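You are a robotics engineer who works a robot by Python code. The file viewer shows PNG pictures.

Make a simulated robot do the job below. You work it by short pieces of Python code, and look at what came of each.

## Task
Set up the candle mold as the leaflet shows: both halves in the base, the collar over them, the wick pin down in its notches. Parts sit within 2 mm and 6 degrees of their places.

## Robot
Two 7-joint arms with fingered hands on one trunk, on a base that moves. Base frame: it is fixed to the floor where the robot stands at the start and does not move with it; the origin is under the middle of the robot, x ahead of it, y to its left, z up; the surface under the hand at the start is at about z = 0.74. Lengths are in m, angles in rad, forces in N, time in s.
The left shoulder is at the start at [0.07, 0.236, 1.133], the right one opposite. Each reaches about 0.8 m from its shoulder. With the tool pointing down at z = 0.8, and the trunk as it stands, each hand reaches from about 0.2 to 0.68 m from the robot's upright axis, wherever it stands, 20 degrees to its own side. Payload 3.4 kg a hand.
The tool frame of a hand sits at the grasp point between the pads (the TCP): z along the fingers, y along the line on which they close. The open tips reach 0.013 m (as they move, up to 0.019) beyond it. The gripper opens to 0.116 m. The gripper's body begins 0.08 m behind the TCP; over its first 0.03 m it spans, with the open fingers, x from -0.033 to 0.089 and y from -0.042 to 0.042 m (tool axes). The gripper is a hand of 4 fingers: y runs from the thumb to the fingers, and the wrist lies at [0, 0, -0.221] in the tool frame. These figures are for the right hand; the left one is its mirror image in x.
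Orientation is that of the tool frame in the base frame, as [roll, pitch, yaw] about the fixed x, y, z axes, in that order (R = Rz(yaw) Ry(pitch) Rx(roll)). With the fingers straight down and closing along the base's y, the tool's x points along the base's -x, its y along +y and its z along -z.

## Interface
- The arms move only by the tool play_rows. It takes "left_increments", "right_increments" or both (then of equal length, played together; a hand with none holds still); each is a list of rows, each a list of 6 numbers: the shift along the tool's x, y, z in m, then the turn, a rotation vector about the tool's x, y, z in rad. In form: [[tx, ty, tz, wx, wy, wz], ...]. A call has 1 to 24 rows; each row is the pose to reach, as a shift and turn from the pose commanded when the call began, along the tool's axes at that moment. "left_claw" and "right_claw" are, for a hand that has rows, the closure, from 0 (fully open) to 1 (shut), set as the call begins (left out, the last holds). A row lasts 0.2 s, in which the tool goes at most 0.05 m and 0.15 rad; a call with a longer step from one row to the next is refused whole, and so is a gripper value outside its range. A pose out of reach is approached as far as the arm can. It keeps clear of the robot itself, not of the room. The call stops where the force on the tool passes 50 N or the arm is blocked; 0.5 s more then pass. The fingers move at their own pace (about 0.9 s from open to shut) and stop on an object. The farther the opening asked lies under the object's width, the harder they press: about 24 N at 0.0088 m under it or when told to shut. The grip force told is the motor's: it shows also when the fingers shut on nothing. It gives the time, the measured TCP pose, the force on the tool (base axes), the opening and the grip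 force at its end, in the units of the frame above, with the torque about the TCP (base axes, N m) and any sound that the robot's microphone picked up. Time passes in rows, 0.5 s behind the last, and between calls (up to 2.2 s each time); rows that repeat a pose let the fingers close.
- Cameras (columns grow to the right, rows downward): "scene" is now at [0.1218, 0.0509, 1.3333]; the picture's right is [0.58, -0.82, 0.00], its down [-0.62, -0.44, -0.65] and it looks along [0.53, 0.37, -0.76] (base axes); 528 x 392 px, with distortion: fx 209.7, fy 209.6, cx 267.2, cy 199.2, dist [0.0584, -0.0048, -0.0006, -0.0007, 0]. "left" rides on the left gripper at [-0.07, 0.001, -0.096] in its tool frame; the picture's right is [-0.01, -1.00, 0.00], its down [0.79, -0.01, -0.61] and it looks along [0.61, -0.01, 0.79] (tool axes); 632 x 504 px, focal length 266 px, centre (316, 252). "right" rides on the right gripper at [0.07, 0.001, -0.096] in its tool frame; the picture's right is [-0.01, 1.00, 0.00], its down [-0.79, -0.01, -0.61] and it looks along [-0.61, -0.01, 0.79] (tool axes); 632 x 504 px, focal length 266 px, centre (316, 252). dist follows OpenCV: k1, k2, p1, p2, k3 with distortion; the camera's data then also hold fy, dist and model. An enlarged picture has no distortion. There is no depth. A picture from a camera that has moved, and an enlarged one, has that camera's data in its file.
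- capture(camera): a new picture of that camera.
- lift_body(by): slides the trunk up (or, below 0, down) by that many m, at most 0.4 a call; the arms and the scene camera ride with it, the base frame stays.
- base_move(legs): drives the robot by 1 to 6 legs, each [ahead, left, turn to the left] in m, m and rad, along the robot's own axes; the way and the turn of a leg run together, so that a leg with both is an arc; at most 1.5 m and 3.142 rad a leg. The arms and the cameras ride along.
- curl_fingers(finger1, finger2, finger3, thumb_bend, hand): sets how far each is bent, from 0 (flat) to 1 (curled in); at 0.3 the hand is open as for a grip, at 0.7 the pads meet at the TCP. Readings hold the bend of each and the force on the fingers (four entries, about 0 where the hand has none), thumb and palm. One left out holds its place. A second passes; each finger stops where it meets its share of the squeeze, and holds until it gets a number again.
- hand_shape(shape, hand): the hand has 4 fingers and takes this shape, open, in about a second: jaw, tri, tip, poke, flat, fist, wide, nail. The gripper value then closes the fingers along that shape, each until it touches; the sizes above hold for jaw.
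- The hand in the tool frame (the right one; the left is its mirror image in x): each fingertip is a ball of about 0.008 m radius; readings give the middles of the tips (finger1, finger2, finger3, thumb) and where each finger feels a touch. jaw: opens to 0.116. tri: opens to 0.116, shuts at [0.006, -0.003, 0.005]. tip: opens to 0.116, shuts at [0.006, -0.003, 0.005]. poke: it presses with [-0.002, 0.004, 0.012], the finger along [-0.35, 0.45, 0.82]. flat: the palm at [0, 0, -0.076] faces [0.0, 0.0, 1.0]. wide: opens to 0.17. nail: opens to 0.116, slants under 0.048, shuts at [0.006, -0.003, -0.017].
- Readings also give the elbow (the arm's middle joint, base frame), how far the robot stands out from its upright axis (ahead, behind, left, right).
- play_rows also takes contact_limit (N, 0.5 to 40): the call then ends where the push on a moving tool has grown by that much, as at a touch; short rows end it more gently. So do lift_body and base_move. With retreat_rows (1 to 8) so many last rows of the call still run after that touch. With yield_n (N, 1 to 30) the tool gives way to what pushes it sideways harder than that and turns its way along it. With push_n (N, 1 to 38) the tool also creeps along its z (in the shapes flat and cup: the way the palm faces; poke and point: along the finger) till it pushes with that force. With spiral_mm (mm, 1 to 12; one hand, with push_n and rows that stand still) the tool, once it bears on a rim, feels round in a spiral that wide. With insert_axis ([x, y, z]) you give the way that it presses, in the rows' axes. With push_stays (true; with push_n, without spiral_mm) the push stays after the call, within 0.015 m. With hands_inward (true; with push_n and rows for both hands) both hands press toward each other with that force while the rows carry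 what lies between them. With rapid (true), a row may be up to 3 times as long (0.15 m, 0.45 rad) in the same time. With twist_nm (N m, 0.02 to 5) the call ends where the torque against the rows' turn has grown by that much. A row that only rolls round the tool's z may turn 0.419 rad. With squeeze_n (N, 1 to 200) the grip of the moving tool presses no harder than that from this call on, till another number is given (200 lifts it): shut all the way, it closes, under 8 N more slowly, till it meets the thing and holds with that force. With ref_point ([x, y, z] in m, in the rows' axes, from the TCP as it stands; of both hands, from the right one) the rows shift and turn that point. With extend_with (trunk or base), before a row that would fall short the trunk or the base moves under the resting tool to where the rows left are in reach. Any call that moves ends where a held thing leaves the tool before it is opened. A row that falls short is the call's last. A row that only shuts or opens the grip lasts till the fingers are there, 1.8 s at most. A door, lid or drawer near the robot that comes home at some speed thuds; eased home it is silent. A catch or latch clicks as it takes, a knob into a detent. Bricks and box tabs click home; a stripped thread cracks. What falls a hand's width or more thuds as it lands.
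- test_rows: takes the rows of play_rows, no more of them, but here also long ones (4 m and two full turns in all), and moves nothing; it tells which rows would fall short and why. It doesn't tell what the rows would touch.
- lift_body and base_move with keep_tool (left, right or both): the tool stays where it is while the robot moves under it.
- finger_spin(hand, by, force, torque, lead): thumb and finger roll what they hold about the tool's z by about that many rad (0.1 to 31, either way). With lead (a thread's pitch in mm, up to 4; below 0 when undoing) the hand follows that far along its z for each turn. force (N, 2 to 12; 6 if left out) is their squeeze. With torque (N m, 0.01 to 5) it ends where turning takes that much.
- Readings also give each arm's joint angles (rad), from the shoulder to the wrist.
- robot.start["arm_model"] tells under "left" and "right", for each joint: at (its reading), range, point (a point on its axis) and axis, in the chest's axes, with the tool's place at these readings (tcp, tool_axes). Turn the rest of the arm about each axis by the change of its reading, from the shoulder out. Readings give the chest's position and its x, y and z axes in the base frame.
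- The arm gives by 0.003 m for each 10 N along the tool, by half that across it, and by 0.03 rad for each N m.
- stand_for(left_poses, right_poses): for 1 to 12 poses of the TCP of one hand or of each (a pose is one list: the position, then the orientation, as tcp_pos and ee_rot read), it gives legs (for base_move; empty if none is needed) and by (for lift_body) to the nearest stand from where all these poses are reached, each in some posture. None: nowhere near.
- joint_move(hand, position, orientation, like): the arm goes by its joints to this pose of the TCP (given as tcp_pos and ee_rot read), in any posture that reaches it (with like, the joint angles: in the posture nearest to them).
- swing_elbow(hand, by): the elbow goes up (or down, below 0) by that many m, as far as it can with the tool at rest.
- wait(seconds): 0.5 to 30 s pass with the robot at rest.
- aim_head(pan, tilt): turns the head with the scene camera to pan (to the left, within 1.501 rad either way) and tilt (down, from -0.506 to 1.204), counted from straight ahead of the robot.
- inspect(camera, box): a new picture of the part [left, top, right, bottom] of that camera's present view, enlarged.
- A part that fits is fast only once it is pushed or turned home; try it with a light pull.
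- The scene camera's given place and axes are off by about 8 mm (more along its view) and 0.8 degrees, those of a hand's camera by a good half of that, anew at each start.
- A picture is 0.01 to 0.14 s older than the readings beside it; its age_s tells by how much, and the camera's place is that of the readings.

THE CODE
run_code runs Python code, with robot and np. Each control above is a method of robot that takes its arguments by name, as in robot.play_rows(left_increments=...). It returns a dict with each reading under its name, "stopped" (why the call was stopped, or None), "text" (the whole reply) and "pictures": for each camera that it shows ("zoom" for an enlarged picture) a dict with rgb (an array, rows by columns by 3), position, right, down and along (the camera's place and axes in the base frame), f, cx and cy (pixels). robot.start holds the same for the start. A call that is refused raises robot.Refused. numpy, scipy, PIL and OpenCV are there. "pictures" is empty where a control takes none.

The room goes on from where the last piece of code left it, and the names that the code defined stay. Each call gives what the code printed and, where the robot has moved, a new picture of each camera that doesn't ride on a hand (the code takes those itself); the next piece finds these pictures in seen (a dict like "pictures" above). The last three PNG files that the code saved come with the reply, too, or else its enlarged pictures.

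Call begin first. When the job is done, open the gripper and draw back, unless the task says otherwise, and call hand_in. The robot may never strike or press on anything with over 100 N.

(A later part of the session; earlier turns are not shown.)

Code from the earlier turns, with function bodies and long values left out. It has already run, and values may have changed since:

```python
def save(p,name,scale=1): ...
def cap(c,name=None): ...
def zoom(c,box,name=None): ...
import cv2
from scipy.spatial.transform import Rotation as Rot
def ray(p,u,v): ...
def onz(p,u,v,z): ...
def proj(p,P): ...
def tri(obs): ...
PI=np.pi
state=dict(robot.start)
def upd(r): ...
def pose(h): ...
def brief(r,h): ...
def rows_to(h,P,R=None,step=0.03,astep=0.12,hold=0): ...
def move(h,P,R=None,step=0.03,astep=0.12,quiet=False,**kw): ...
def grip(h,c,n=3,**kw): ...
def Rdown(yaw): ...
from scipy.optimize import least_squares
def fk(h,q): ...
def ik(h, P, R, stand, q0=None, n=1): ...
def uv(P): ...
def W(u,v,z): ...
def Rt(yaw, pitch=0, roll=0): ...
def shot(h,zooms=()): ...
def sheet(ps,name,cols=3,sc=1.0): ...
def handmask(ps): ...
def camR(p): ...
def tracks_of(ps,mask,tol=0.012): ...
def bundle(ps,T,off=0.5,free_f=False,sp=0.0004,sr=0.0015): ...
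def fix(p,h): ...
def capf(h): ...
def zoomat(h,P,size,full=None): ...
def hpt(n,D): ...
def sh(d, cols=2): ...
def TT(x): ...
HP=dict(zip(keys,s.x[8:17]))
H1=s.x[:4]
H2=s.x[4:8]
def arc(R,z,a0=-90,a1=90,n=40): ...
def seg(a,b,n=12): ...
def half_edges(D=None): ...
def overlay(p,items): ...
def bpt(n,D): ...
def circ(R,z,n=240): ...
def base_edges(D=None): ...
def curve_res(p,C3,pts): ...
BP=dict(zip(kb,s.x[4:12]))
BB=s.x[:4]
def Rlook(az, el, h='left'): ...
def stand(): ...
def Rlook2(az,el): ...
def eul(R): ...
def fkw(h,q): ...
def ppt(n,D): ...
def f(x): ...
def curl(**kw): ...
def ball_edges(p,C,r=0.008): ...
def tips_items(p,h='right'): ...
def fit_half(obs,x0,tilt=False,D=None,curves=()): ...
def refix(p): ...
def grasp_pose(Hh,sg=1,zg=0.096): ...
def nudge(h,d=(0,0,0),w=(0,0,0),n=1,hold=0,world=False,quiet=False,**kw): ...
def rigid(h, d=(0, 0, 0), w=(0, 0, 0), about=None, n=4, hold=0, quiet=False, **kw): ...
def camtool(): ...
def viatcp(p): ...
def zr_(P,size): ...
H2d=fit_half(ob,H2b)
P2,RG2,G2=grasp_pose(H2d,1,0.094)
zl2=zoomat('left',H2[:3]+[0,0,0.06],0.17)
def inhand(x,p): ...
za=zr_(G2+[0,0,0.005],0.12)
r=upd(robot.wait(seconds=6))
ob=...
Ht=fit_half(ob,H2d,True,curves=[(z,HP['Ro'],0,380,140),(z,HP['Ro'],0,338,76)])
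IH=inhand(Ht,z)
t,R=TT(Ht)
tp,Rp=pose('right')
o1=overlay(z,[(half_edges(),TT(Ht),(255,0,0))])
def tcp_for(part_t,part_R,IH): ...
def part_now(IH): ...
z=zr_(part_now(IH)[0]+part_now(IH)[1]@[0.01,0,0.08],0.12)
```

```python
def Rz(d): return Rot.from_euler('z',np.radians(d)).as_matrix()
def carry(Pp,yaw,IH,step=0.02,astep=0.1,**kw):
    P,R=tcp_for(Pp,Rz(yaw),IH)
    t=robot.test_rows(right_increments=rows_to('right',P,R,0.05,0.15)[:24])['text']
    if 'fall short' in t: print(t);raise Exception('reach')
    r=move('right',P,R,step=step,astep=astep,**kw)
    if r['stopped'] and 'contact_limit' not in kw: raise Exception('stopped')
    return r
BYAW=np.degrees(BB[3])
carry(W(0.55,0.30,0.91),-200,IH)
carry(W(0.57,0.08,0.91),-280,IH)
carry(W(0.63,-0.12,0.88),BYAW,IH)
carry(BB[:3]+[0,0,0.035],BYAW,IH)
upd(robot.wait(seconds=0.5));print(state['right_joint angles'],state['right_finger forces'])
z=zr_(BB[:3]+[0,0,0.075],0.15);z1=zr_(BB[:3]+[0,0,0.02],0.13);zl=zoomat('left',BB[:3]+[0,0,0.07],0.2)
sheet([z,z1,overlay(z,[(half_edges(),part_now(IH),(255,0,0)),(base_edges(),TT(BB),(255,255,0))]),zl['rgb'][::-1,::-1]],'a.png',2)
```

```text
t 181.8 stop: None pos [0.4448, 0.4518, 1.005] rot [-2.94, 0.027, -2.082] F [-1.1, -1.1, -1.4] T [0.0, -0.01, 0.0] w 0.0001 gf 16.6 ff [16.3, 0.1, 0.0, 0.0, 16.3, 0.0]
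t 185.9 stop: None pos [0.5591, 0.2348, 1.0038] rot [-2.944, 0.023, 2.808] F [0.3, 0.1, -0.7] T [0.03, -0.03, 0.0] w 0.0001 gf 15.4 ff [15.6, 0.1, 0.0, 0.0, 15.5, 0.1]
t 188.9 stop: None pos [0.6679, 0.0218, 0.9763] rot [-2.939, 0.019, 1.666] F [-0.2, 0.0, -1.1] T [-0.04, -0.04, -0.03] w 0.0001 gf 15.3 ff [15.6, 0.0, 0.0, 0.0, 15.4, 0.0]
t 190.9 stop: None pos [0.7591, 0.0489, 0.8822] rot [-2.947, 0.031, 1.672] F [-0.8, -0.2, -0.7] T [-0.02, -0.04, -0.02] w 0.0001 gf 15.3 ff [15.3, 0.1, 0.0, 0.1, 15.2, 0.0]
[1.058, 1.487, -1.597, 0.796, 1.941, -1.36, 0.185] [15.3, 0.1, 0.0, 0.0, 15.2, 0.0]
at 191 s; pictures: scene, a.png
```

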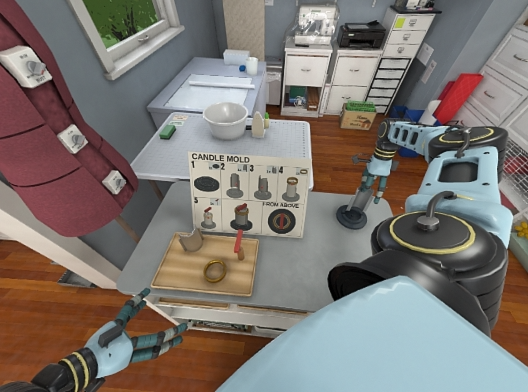

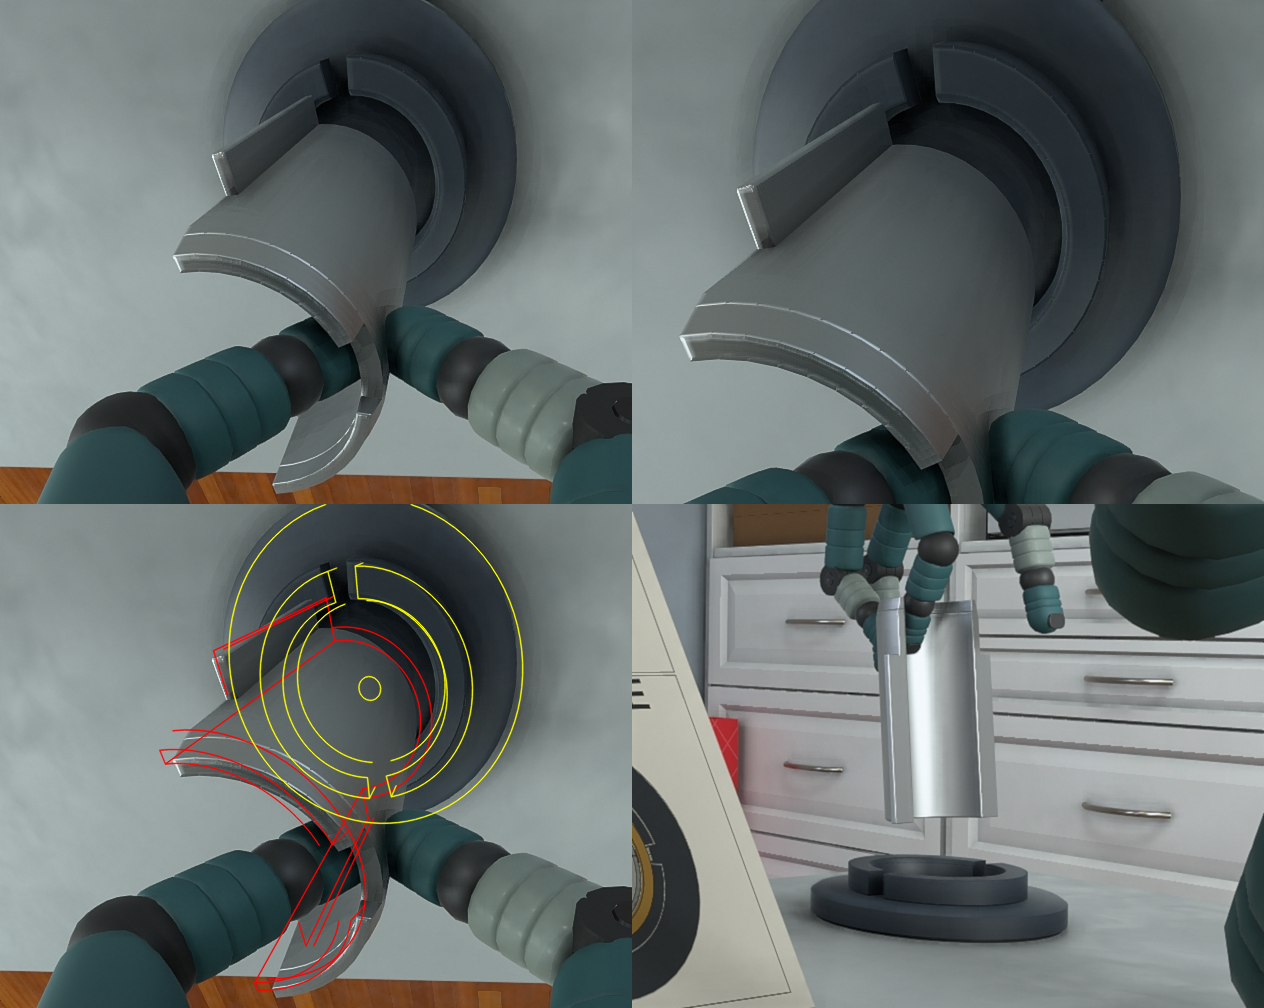

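```python
def enh(im,g=0.6,lo=0,hi=200):
    a=im['rgb'] if isinstance(im,dict) else im
    return (np.clip((a.astype(float)-lo)/(hi-lo),0,1)**g*255).astype(np.uint8)
def fit_base(obs,curves,x0,zprior=None):
    def f(x):
        t,R=TT(x);r=[]
        for p,n,a,b in obs: r+=list(proj(p,R@bpt(n,BP)+t)[0]-[a+.5,b+.5])
        for p,n,a,b in curves: r+=list(curve_res(p,circ(BP[n],BP['hb'] if n in('Rb','Rc') else 0)@R.T+t,[a+.5,b+.5]))
        if zprior is not None: r.append((x[2]-zprior)/0.001)
        return np.array(r)
    s=least_squares(f,x0,loss='soft_l1',x_scale=0.001)
    print('base',s.x[:3],np.degrees(s.x[3:]),'res',np.median(abs(s.fun)).round(2),abs(s.fun).max().round(2));return s.x
def rel(Hh,B):
    t,R=TT(Hh);tb,Rb=TT(B);print('in base frame mm',(Rb.T@(t-tb)*1000).round(1),'yaw',np.degrees((Hh[3]-B[3]+PI/2)%PI-PI/2).round(1),'axis',(Rb.T@R[:,2]).round(3))
ob=[(z,*a) for a in [('eo+',174,256),('ei+',181,272),('no+',350,342),('ni+',338,346),('eo-',277,493),('ei-',273,485),('no-',368,413),('ni-',357,413),('r0+',212,155),('rt+',221,152),('rb+',310,95),('rw+',317,123)]]+[(z1,*a) for a in [('eo+',49,337),('ei+',59,360),('no+',309,462),('ni+',291,468),('r0+',105,189),('rt+',119,185),('rb+',247,102),('rw+',259,144)]]
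Ht=fit_half(ob,np.r_[BB[:3]+[0,0,.035],BB[3]],True,curves=[(z1,HP['Ro'],0,330,163),(z1,HP['Ro'],0,384,218)])
Bn=fit_base([(z1,'o++',301,48),(z1,'i++',306,97),(z1,'o-+',261,53)],[(z1,*a) for a in [('Rp',547,200),('Rp',520,75),('Rp',500,345),('Rp',123,130),('Rb',472,215),('Rb',400,72),('Rc',438,220),('Rc',390,130)]],BB,BB[2])
rel(Ht,Bn)
it=[(half_edges(),TT(Ht),(255,0,0)),(base_edges(),TT(Bn),(255,255,0))]
z1e=dict(z1,rgb=enh(z1,0.7,10,150))
sheet([z1e,overlay(z1e,it),overlay(z,it),overlay(zl,it)[::-1,::-1]],'a.png',2)
```

```text
fit [0.7243 0.061  0.7878] [16.274  -0.5088  4.8837] res med/max 0.93 4.0
base [0.7275 0.0652 0.7519] [15.1229] res 1.16 5.29
in base frame mm [-4.1 -3.2 35.8] yaw 1.2 axis [ 0.084 -0.014  0.996]
at 191 s; pictures: a.png
```

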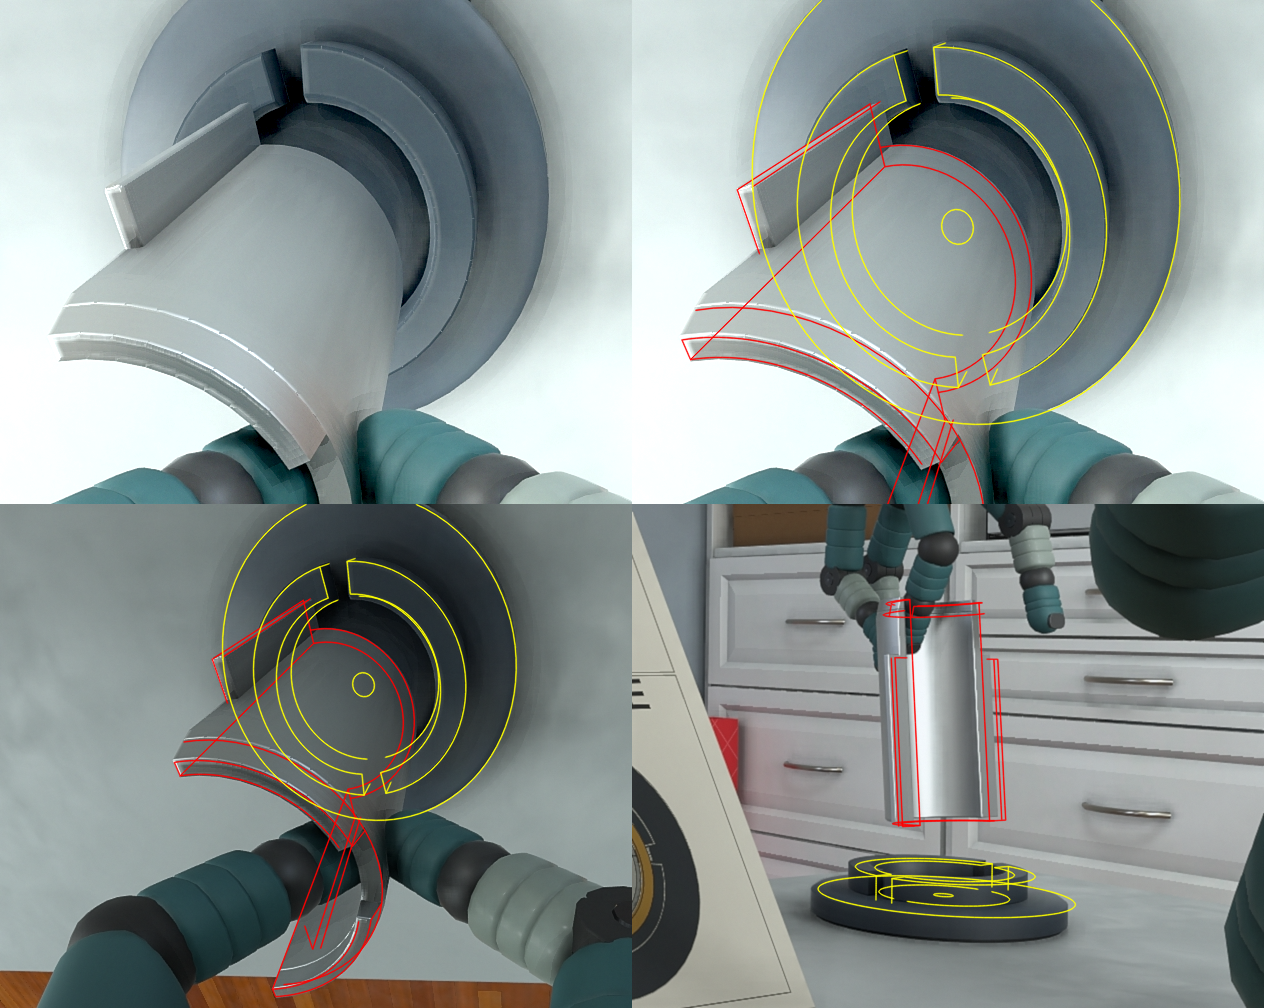

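```python
def align(Hh,B,off,flip=0,n=6,**kw):
    t,R=TT(Hh);tb,Rb=TT(B);Rg=Rb@Rz(flip)
    return rigid('right',tb+Rb@np.array(off)-t,Rot.from_matrix(Rg@R.T).as_rotvec(),about=t,n=n,**kw)
IH=inhand(Ht,z)
align(Ht,Bn,(-0.0005,0,0.016),n=10)
upd(robot.wait(seconds=0.5))
z=zr_(Bn[:3]+[0,0,0.065],0.14);z1=zr_(Bn[:3]+[0,0.005,0.02],0.12);zl=zoomat('left',BB[:3]+[0,0,0.06],0.2)
it=[(half_edges(),part_now(IH),(255,0,0)),(base_edges(),TT(Bn),(255,255,0))]
z1e=dict(z1,rgb=enh(z1,0.7,10,170))
sheet([z,z1e,overlay(z,it),zl['rgb'][::-1,::-1]],'a.png',2)
```

```text
t 194.0 stop: None pos [0.7543, 0.0528, 0.8642] rot [-3.032, 0.023, 1.647] F [0.2, -0.6, -1.4] T [-0.02, -0.04, 0.05] w 0.0001 gf 15.1 ff [15.1, 0.1, 0.0, 0.0, 15.0, 0.1]
at 194 s; pictures: scene, a.png
```

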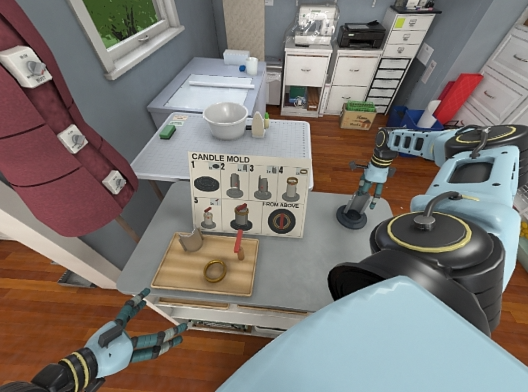

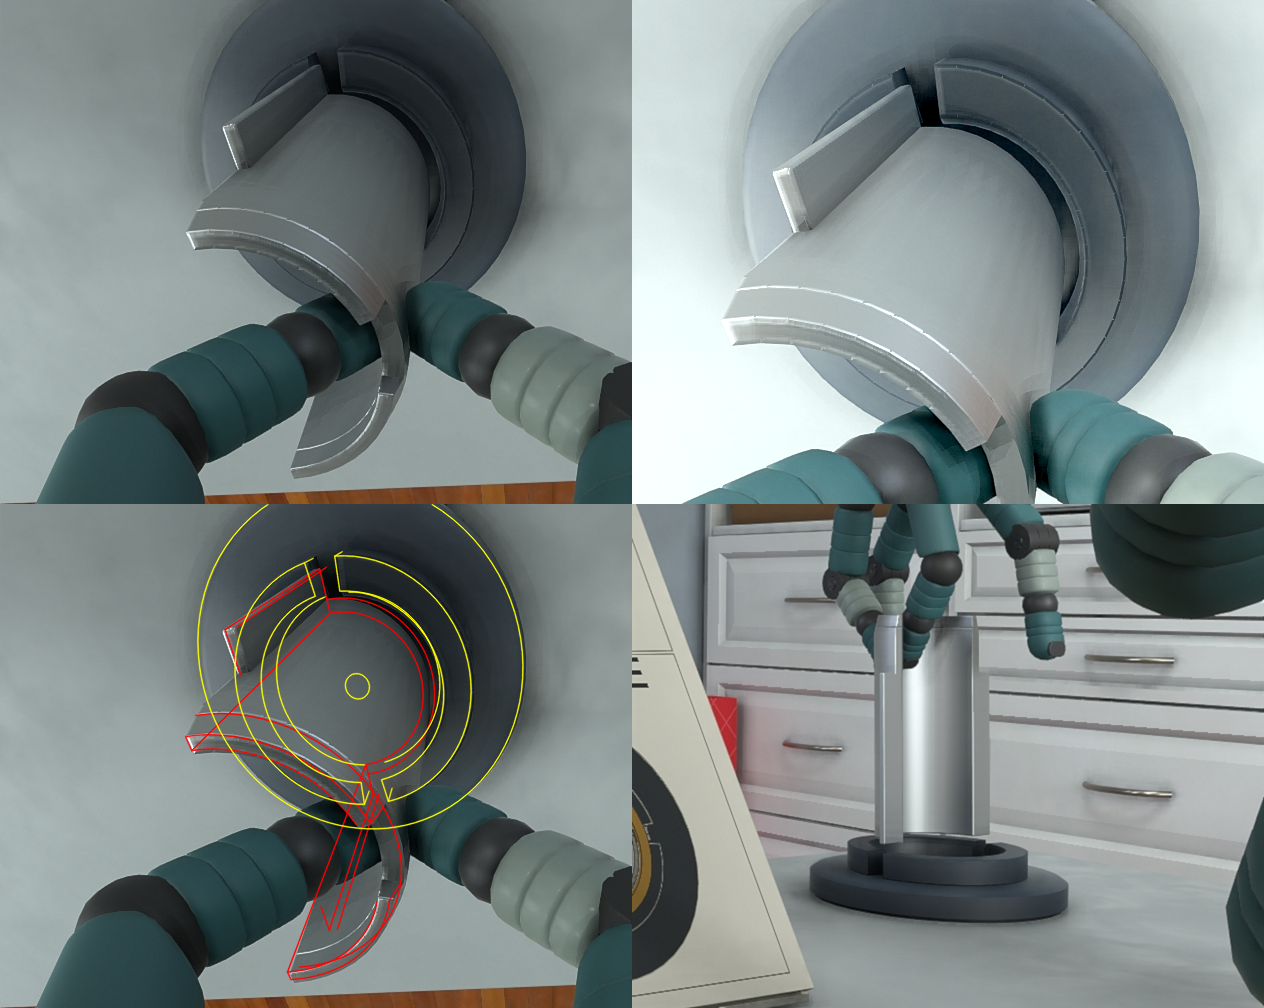

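```python
ob=[(z,*a) for a in [('eo+',187,233),('ei+',194,249),('no+',375,320),('ni+',361,323),('eo-',294,478),('ei-',291,470),('no-',392,393),('ni-',380,393),('r0+',223,127),('rt+',232,124),('rb+',321,65),('rw+',328,94)]]+[(z1,*a) for a in [('eo+',91,318),('ei+',101,345),('no+',353,443),('ni+',335,449),('r0+',140,172),('rt+',155,168),('rb+',279,85),('rw+',290,127)]]
Ht=fit_half(ob,np.r_[BB[:3]+[0,0,.016],BB[3]],True,curves=[(z1,HP['Ro'],0,360,146),(z1,HP['Ro'],0,420,205)])
Bn=fit_base([(z1,'o++',304,66),(z1,'i++',310,118),(z1,'o-+',259,73)],[(z1,*a) for a in [('Rp',567,215),('Rp',535,75),('Rp',510,380),('Rp',112,165),('Rp',200,375),('Rb',494,240),('Rb',420,96),('Rc',456,245),('Rc',400,147)]],BB,BB[2])
rel(Ht,Bn)
def flipx(im): return np.ascontiguousarray(im[::-1,::-1])
def shifted(p,du,dv): q=dict(p);q['cx']+=du;q['cy']+=dv;return q
it=[(half_edges(),TT(Ht),(255,0,0)),(base_edges(),TT(Bn),(255,255,0))]
zl3=zoomat('left',BB[:3]+[0,0,0.02],0.1)
# left picture: shift so that the base's ring is centred as seen
q=proj(zl,circ(BP['Rb'],BP['hb'])+Bn[:3]);du=(631-(937.5-632))+.5-(q[:,0].min()+q[:,0].max())/2;print(du)
o=flipx(overlay(shifted(zl,du,3),it))
sheet([overlay(z1e,it),cv2.resize(o[190:442,150:466],None,fx=2,fy=2,interpolation=cv2.INTER_CUBIC)],'a.png',2)
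```

```text
fit [0.726  0.0665 0.7684] [15.5032  0.1887  1.3313] res med/max 0.85 5.53
base [0.7288 0.0656 0.7515] [15.5603] res 1.03 8.62
in base frame mm [-2.4  1.6 16.9] yaw -0.1 axis [ 0.021 -0.009  1.   ]
4.737097330121344
at 194 s; pictures: a.png
```

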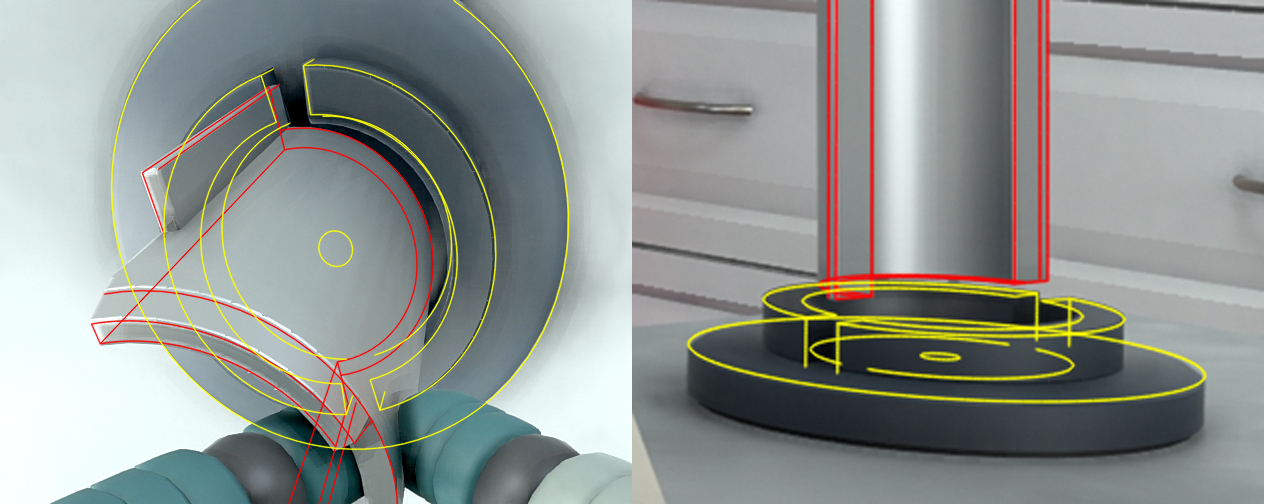

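```python
IH=inhand(Ht,z)
align(Ht,Bn,(-0.0005,0.0002,0.015),n=3)
z_start=pose('right')[0][2]
r=rigid('right',(0,0,-0.018),n=18,contact_limit=2.5)
r=upd(robot.wait(seconds=0.6));print(z_start-pose('right')[0][2],r['right_mean force'],r['right_finger forces'])
z=zr_(Bn[:3]+[0,0,0.055],0.14);z1=zr_(Bn[:3]+[0,0.005,0.015],0.12);zl=zoomat('left',BB[:3]+[0,0,0.06],0.2)
it=[(half_edges(),part_now(IH),(255,0,0)),(base_edges(),TT(Bn),(255,255,0))]
z1e=dict(z1,rgb=enh(z1,0.7,10,170))
sheet([z,z1e,overlay(z,it),zl['rgb'][::-1,::-1]],'a.png',2)
```

```text
t 195.6 stop: None pos [0.7541, 0.0526, 0.8643] rot [-3.059, 0.028, 1.647] F [-0.1, -0.3, -1.0] T [0.0, 0.0, 0.01] w 0.0001 gf 15.2 ff [15.0, 0.0, 0.1, 0.1, 15.1, 0.0]
t 199.7 stop: stopped in row 18 (right hand): the force on the tool changed by as much as was asked; the commanded pose now lies on the row's line, as far along as the tool got pos [0.7539, 0.0518, 0.8497] rot [-3.058, 0.025, 1.648] F [0.1, 0.6, 0.6] T [0.03, -0.02, 0.01] w 0.0001 gf 14.8 ff [15.3, 0.1, 0.0, 0.0, 15.3, 0.1]
0.014599999999999946 [0.26, 0.44, 0.47] [15.4, 0.0, 0.1, 0.1, 15.5, 0.0]
at 200 s; pictures: scene, a.png
```

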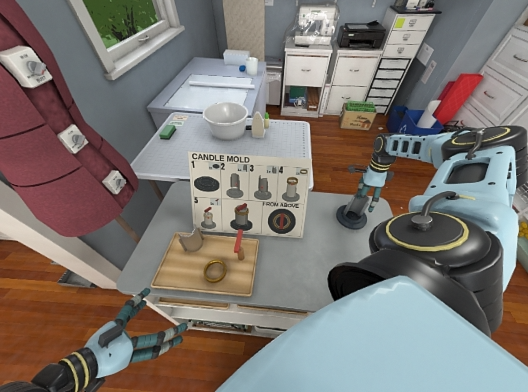

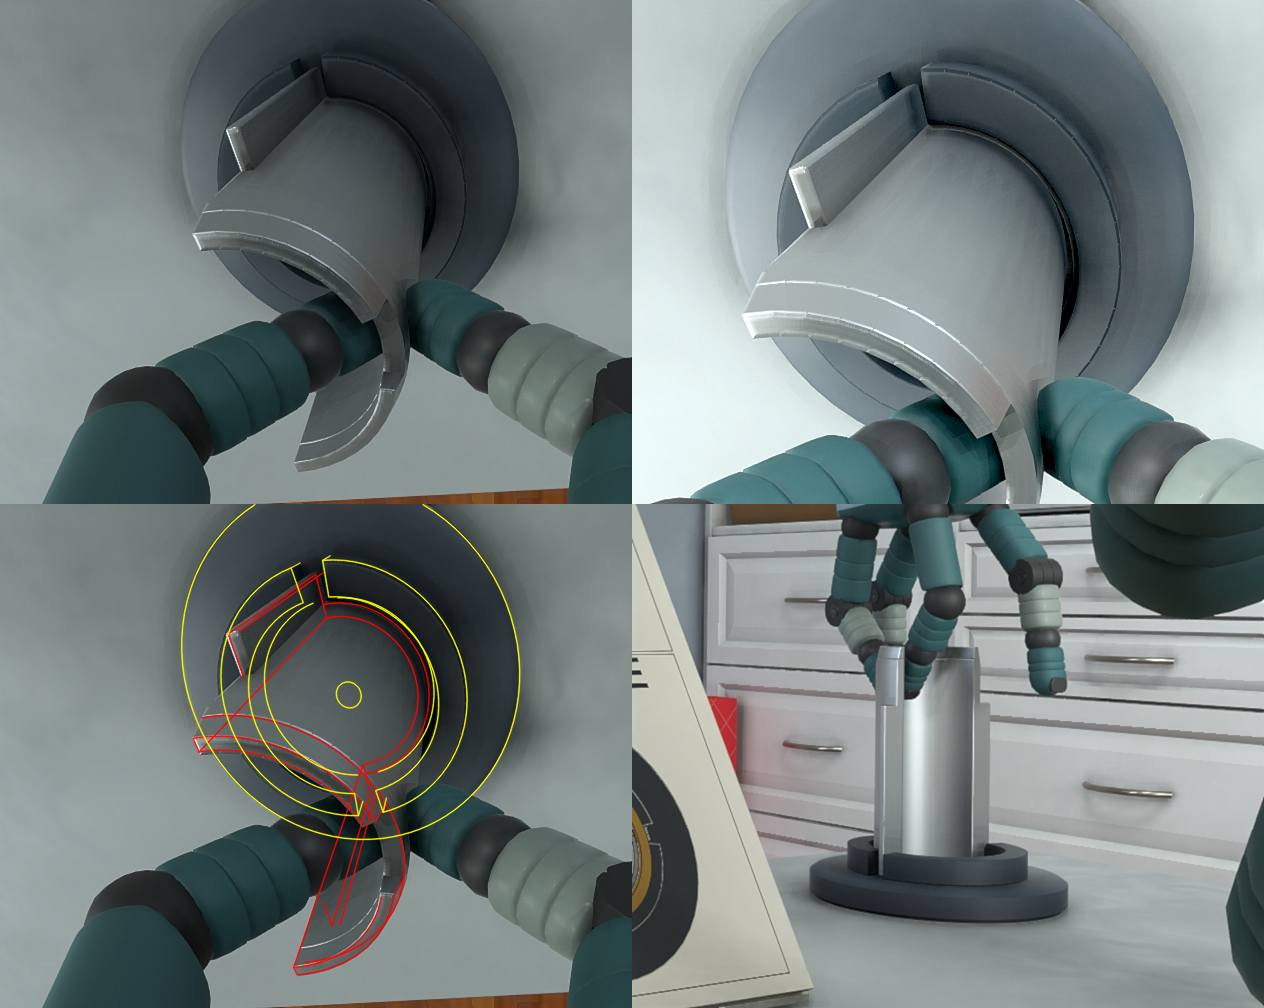

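```python
r=curl(finger1=0.67,thumb_bend=0.68)
r=curl(finger1=0.63,thumb_bend=0.64)
r=rigid('right',(0,0,0.045),n=9,contact_limit=3)
upd(robot.wait(seconds=0.5))
P,R=pose('right');r=move('right',W(0.70,-0.135,0.93),Rt(BYAW-90))
upd(robot.wait(seconds=0.5))
z=zr_(Bn[:3]+[0,0,0.075],0.14);z1=zr_(Bn[:3]+[0,0.005,0.015],0.12);zl=zoomat('left',BB[:3]+[0,0,0.06],0.2)
z1e=dict(z1,rgb=enh(z1,0.7,10,170))
sheet([z,z1e,zl['rgb'][::-1,::-1]],'a.png',2)
```

```text
None [0.67, 0.35, 0.35, 0.68] [[0.019, 0.0122, 0.003], [-0.0189, 0.0593, 0.0051], [-0.0191, -0.0589, 0.0036], [0.019, -0.0122, 0.0044]] [0.2, 0.1, 0.1, 0.1, 0.0, 0.0] 0.0091 0.3
None [0.63, 0.35, 0.35, 0.64] [[0.0196, 0.0175, 0.0047], [-0.0189, 0.0593, 0.0051], [-0.0191, -0.0589, 0.0036], [0.0186, -0.0171, 0.0044]] [0.0, 0.1, 0.0, 0.1, 0.0, 0.0] 0.0195 0.0
t 204.7 stop: None pos [0.7534, 0.0537, 0.8926] rot [-3.057, 0.028, 1.647] F [0.1, 0.0, -0.1] T [0.0, 0.01, -0.06] w 0.0195 gf 0.2 ff [0.1, 0.0, 0.1, 0.0, 0.0, 0.0]
t 206.2 stop: None pos [0.7128, 0.0369, 0.9311] rot [3.141, 0.009, 1.828] F [-0.5, 0.9, -0.5] T [-0.01, -0.01, -0.02] w 0.0196 gf 0.0 ff [0.0, 0.1, 0.0, 0.1, 0.0, 0.0]
at 207 s; pictures: scene, a.png
```

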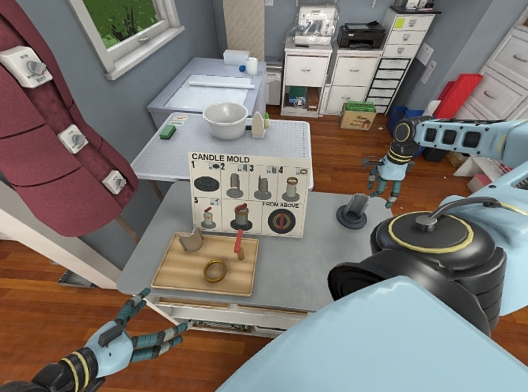

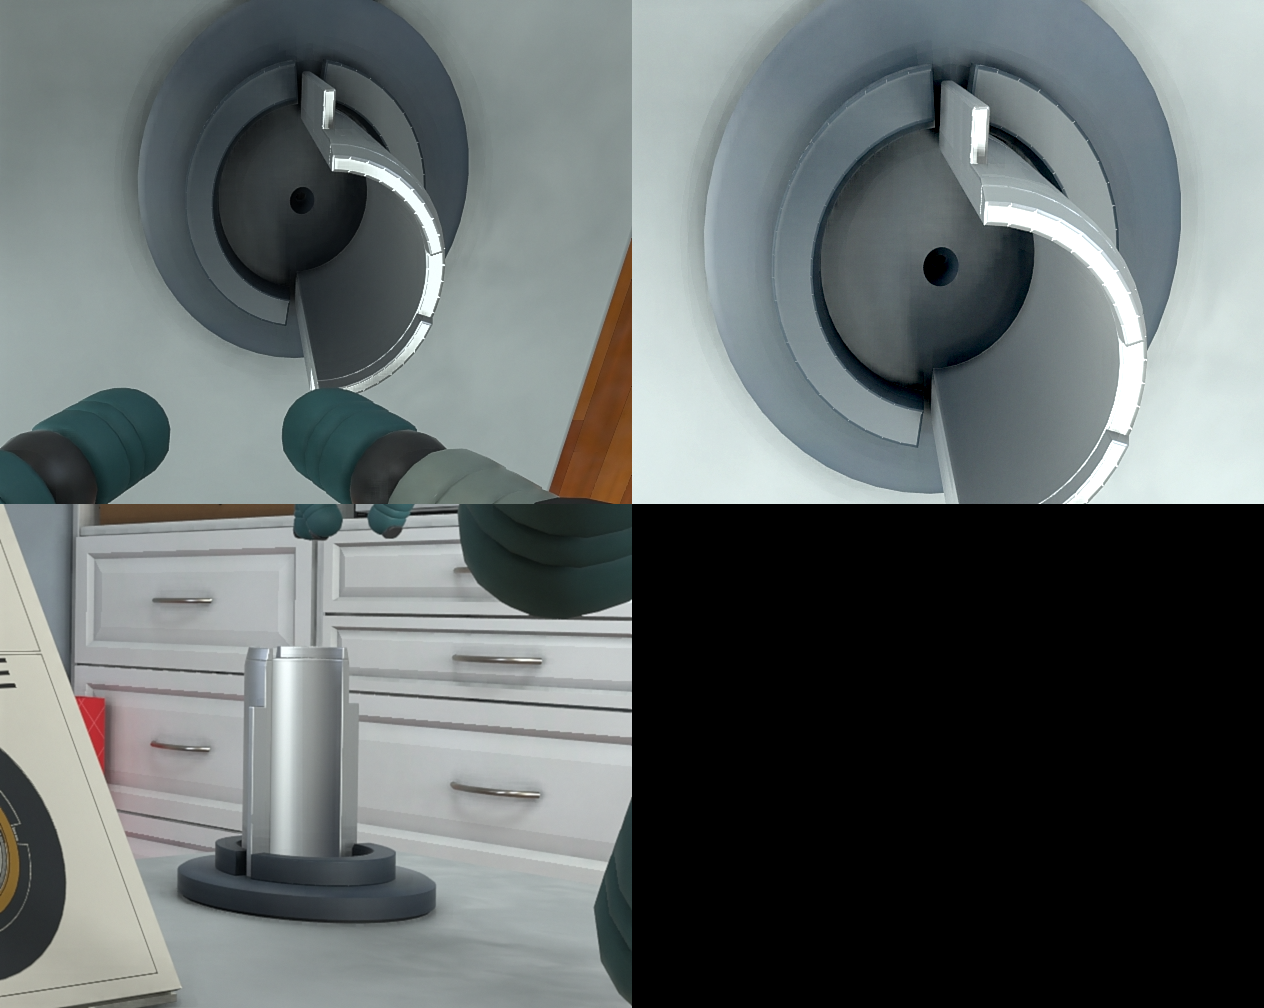

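```python
ob=[(z1,*a) for a in [('r0+',340,108),('rt+',356,108),('b0+',310,82),('rb+',322,82),('eo+',353,205),('ei+',352,222),('bi-',301,369),('no+',510,340),('ni+',495,344),('no-',495,444),('ni-',481,438)]]
HA=fit_half(ob,np.r_[BB[:3],BB[3]],True,curves=[(z1,HP['Ri'],0,401,255),(z1,HP['Ri'],0,370,333)])
Bn=fit_base([(z1,*a) for a in [('h',308,266),('o-+',299,69),('i-+',301,119),('o++',345,66),('o--',284,445),('i--',288,411)]],[(z1,*a) for a in [('Rp',72,230),('Rp',549,210),('Rp',290,492),('Rb',142,250),('Rb',481,220),('Rk',189,265),('Rc',180,265)]],BB,BB[2])
rel(HA,Bn)
it=[(half_edges(),TT(HA),(255,0,0)),(base_edges(),TT(Bn),(255,255,0))]
z2=zr_(Bn[:3]+[0,0.015,0.005],0.06)
sheet([overlay(z1e,it),enh(z2,0.6,10,170)],'a.png',2)
```

```text
fit [0.7282 0.0654 0.75  ] [15.4129  0.0881 -0.0059] res med/max 0.62 6.11
base [0.7294 0.0652 0.7505] [14.4414] res 0.72 1.67
in base frame mm [-1.1  0.6 -0.6] yaw 1.0 axis [-0.    -0.001  1.   ]
at 207 s; pictures: a.png
```

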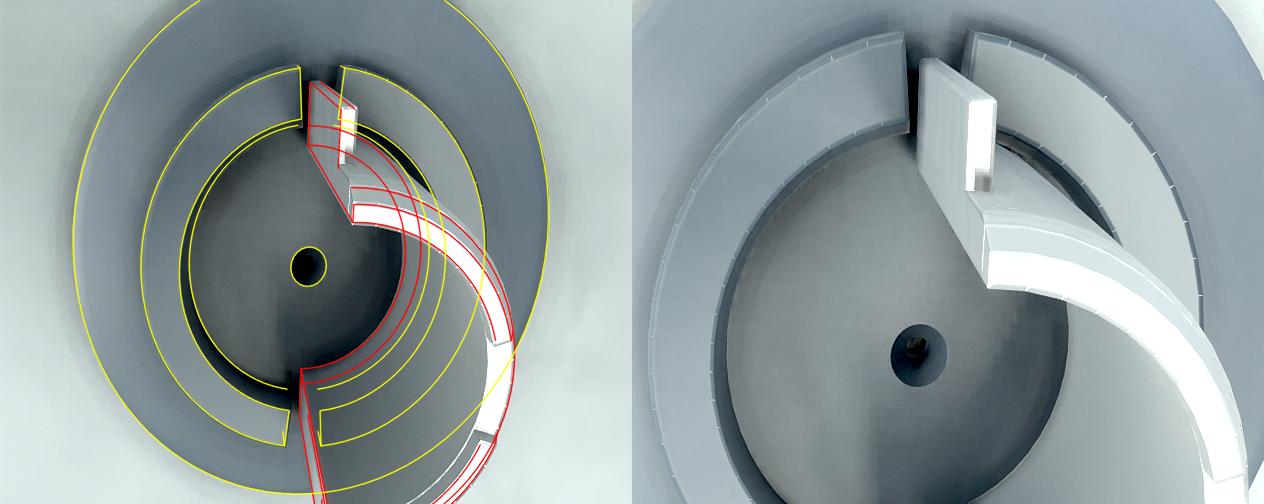

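```python
r=move('right',W(0.62,-0.11,1.0),Rt(-60))
r=move('right',W(0.57,0.10,1.02),Rt(-40))
P1,RG1,G1=grasp_pose(H1,-1,0.094)
r=move('right',P1+[0,0,0.14],RG1)
r=move('right',P1+[0,0,0.036],RG1,step=0.015);print(r['right_joint angles'])
upd(robot.wait(seconds=0.5))
z=zr_(G1+[0.004,0.007,-0.005],0.11);zl=zoomat('left',G1,0.16)
sheet([z,overlay(z,[(half_edges(),TT(H1),(255,0,0)),tips_items(z)]),zl['rgb'][::-1,::-1]],'a.png',2)
```

```text
t 208.1 stop: None pos [0.6256, 0.0432, 0.9998] rot [-3.14, -0.001, 2.097] F [-0.1, -0.4, 0.1] T [-0.03, 0.0, -0.01] w 0.0196 gf 0.0 ff [0.0, 0.1, 0.0, 0.0, 0.1, 0.1]
t 210.4 stop: None pos [0.5288, 0.2353, 1.0204] rot [3.139, 0.0, 2.436] F [-0.3, -0.6, -0.4] T [-0.02, -0.03, 0.04] w 0.0196 gf 0.2 ff [0.1, 0.0, 0.0, 0.0, 0.1, 0.0]
t 213.5 stop: None pos [0.4015, 0.5641, 0.9817] rot [-3.138, 0.001, 2.65] F [-0.4, 0.4, 0.3] T [-0.01, 0.02, -0.01] w 0.0196 gf 0.1 ff [0.1, 0.0, 0.0, 0.0, 0.1, 0.0]
t 215.9 stop: None pos [0.4019, 0.5652, 0.876] rot [-3.14, -0.003, 2.644] F [0.1, -0.7, -0.2] T [0.01, 0.0, 0.02] w 0.0196 gf 0.0 ff [0.1, 0.0, 0.0, 0.0, 0.1, 0.1]
[1.091, 0.419, -1.269, 1.262, 1.131, -1.518, 0.761]
at 216 s; pictures: scene, a.png
```

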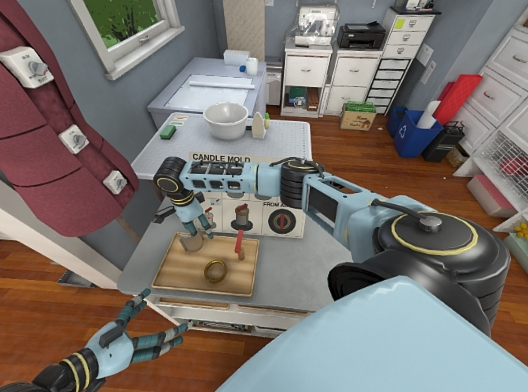

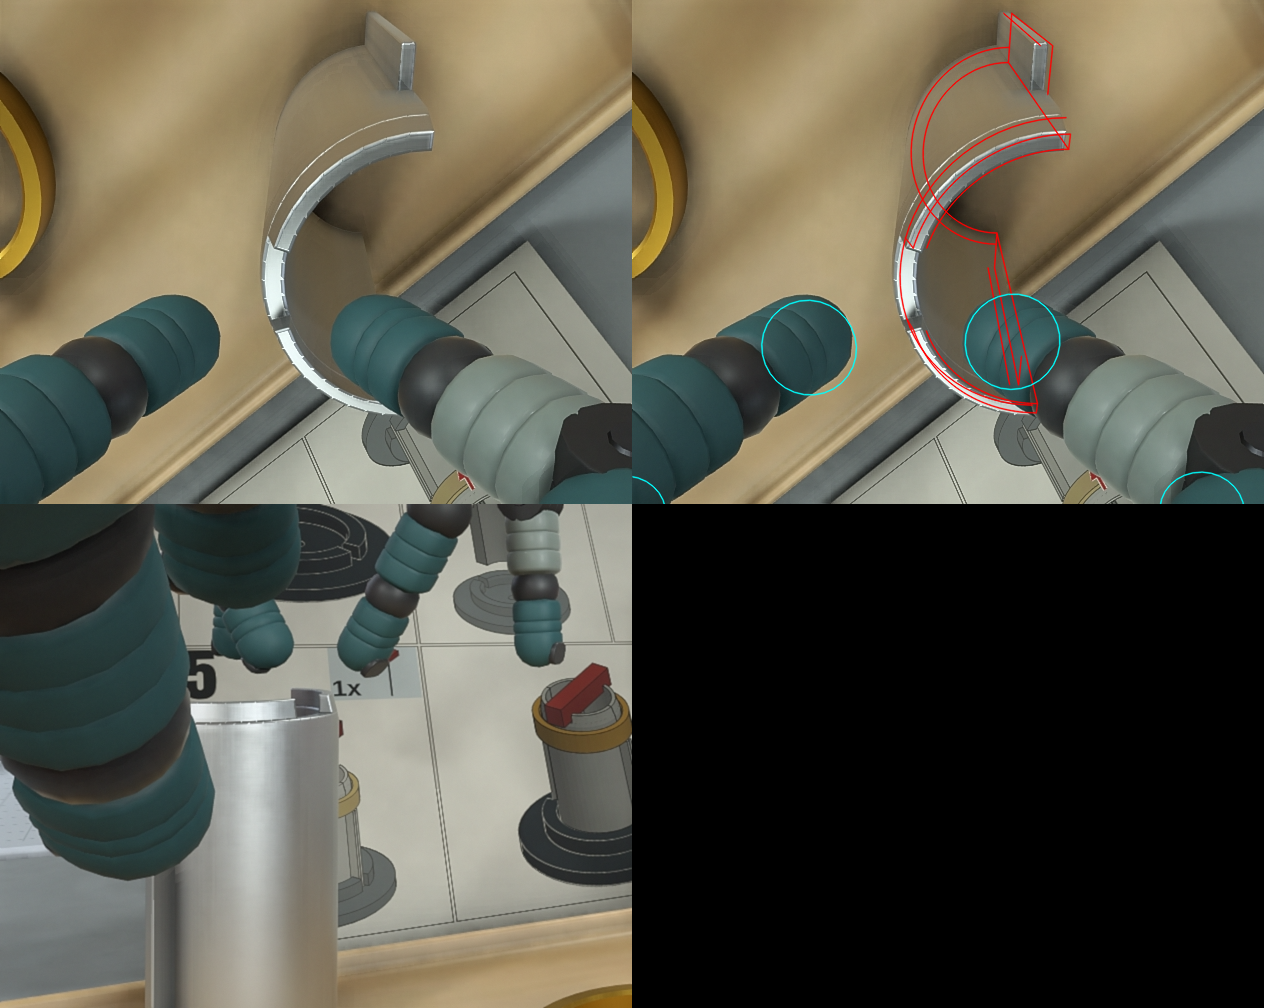

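```python
ob=[(z,*a) for a in [('eo-',433,131),('ei-',432,149),('no-',275,248),('ni-',288,251),('no+',277,332),('ni+',290,328),('r0-',414,43),('rt-',401,44),('rb-',367,13),('bi+',361,233),('rw-',364,45)]]
H1b=fit_half(ob,H1)
P1,RG1,G1=grasp_pose(H1b,-1,0.0935);tp,Rp=pose('right');print('to go',Rp.T@(P1-tp),Rot.from_matrix(Rp.T@RG1).as_rotvec())
r=move('right',P1,RG1,step=0.005,contact_limit=4)
upd(robot.wait(seconds=0.5))
z0=zr_(G1,0.10)
r=curl(finger1=0.67,thumb_bend=0.67)
z=zr_(G1,0.10)
sheet([z0,z],'a.png',2)
```

```text
fit [0.3982 0.5977 0.7427] [-118.1438] res med/max 0.81 3.6
to go [ 0.0014 -0.0013  0.035 ] [-0.0016 -0.003  -0.0064]
t 218.7 stop: None pos [0.4008, 0.5652, 0.8409] rot [3.137, 0.001, 2.644] F [-0.3, -2.1, -0.6] T [-0.03, 0.0, -0.01] w 0.0196 gf 0.1 ff [0.1, 0.0, 0.0, 0.1, 0.0, 0.1]
None [0.67, 0.35, 0.35, 0.67] [[0.0189, 0.0135, 0.0049], [-0.0189, 0.0593, 0.0051], [-0.0191, -0.0589, 0.0036], [0.0191, -0.0123, 0.0059]] [0.1, 0.0, 0.0, 0.0, 0.0, 0.1] 0.0098 0.1
at 220 s; pictures: scene, a.png
```

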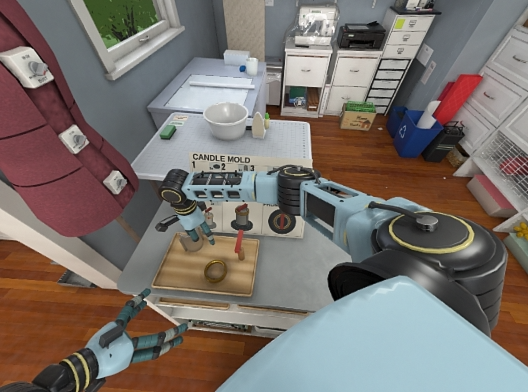

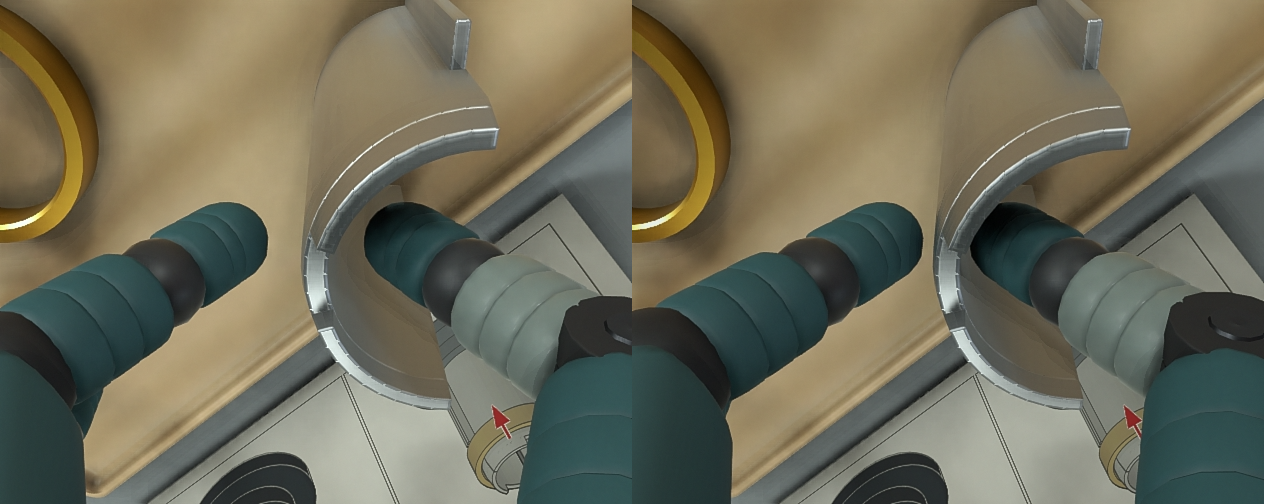

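```python
r=curl(finger1=0.69,thumb_bend=0.69)
r=curl(finger1=0.70,thumb_bend=0.70)
nf=nt=0.70
for k in range(8):
    ft=np.array(r['right_fingertips']);F=r['right_finger forces'][0];cy=(ft[0,1]+ft[3,1])/2
    if F>11.5 or abs(cy)>0.005: break
    if cy>0.0005: nf+=0.01;r=curl(finger1=nf)
    else: nt+=0.01;r=curl(thumb_bend=nt)
print(nf,nt)
r=upd(robot.wait(seconds=1));print(r['right_finger forces'],r['right_mean force'])
z=zr_(G1,0.12);zl=zoomat('left',G1-[0,0,.04],0.16)
sheet([z,zl['rgb'][::-1,::-1]],'a.png',2)
```

```text
None [0.68, 0.35, 0.35, 0.69] [[0.0194, 0.0094, 0.0048], [-0.0189, 0.0593, 0.0051], [-0.0191, -0.0589, 0.0036], [0.0187, -0.01, 0.0054]] [0.2, 0.0, 0.0, 0.1, 0.3, 0.0] 0.0052 0.3
None [0.7, 0.35, 0.35, 0.69] [[0.0191, 0.0081, 0.0055], [-0.0189, 0.0593, 0.0051], [-0.0191, -0.0589, 0.0036], [0.0193, -0.0078, 0.0042]] [4.6, 0.0, 0.0, 0.0, 4.5, 0.0] 0.0015 4.4
None [0.68, 0.35, 0.35, 0.72] [[0.0186, 0.0108, 0.0052], [-0.0189, 0.0593, 0.0051], [-0.0191, -0.0589, 0.0036], [0.0196, -0.0052, 0.003]] [5.1, 0.0, 0.2, 0.1, 5.2, 0.0] 0.0015 5.3
None [0.67, 0.35, 0.35, 0.77] [[0.0192, 0.0125, 0.0042], [-0.0189, 0.0593, 0.0051], [-0.0191, -0.0589, 0.0036], [0.0187, -0.004, 0.0027]] [4.4, 0.0, 0.0, 0.1, 4.3, 0.1] 0.0019 4.6
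None [0.71, 0.35, 0.35, 0.69] [[0.0186, 0.0062, 0.0025], [-0.0189, 0.0593, 0.0051], [-0.0191, -0.0589, 0.0036], [0.0194, -0.0118, 0.005]] [2.5, 0.0, 0.1, 0.0, 2.3, 0.0] 0.0029 2.5
None [0.66, 0.35, 0.35, 0.7] [[0.0195, 0.0134, 0.0062], [-0.0189, 0.0593, 0.0051], [-0.0191, -0.0589, 0.0036], [0.0187, -0.0024, 0.0032]] [11.5, 0.0, 0.1, 0.0, 11.4, 0.0] 0.0003 11.8
0.72 0.72
[11.4, 0.1, 0.0, 0.0, 11.0, 0.0] [0.21, 0.02, 0.29]
at 227 s; pictures: scene, a.png
```

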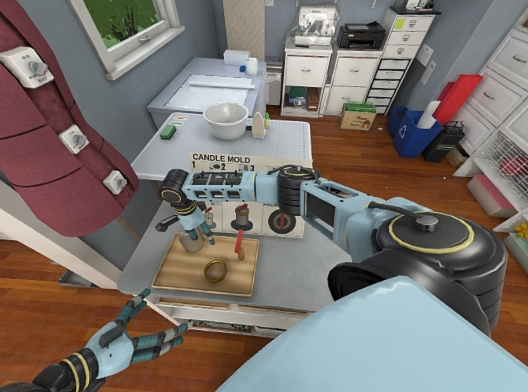

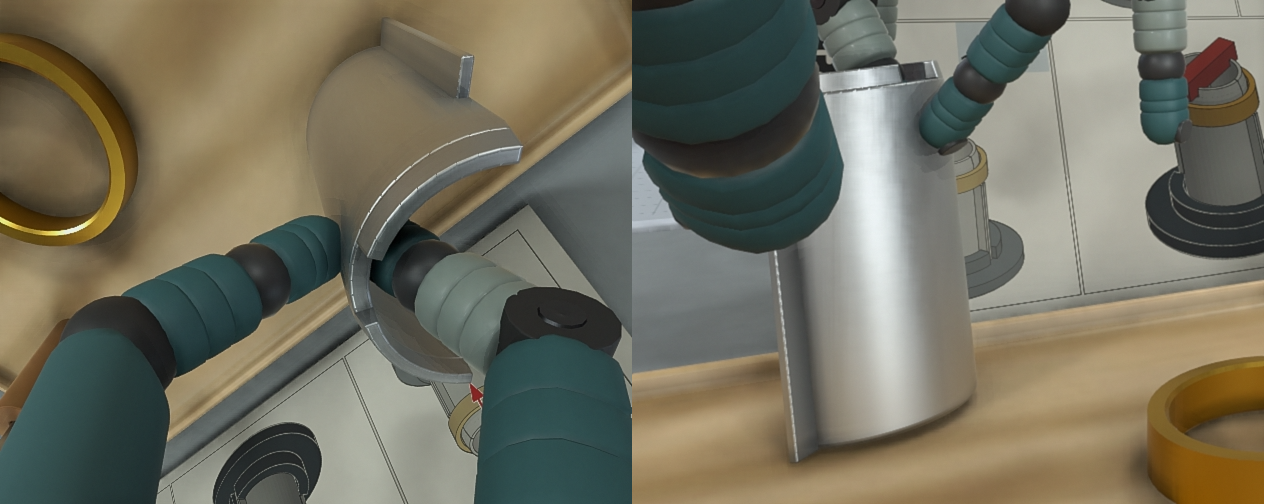

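```python
r=rigid('right',(0,0,0.015),n=5,hold=3);print(r['right_mean force'])
za=zr_(G1+[0,0,0.005],0.12)
r=upd(robot.wait(seconds=5));print(r['right_bend'],r['right_fingertips'],r['right_finger forces'],r['right_mean force'])
z=zr_(G1+[0,0,0.005],0.12)
sheet([za,z],'a.png',2)
```

```text
t 229.0 stop: None pos [0.4004, 0.5652, 0.8561] rot [3.137, 0.003, 2.644] F [-0.6, -0.5, -1.1] T [0.0, -0.02, 0.02] w 0.0004 gf 10.6 ff [10.8, 0.1, 0.0, 0.1, 10.0, 0.0]
[0.4, 0.1, -1.43]
[0.64, 0.35, 0.35, 0.72] [[0.0195, 0.016, 0.0072], [-0.0189, 0.0593, 0.0051], [-0.0191, -0.0589, 0.0036], [0.0189, 0.0006, 0.0016]] [10.9, 0.0, 0.0, 0.1, 10.0, 0.0] [0.03, 0.0, -1.28]
at 234 s; pictures: scene, a.png
```

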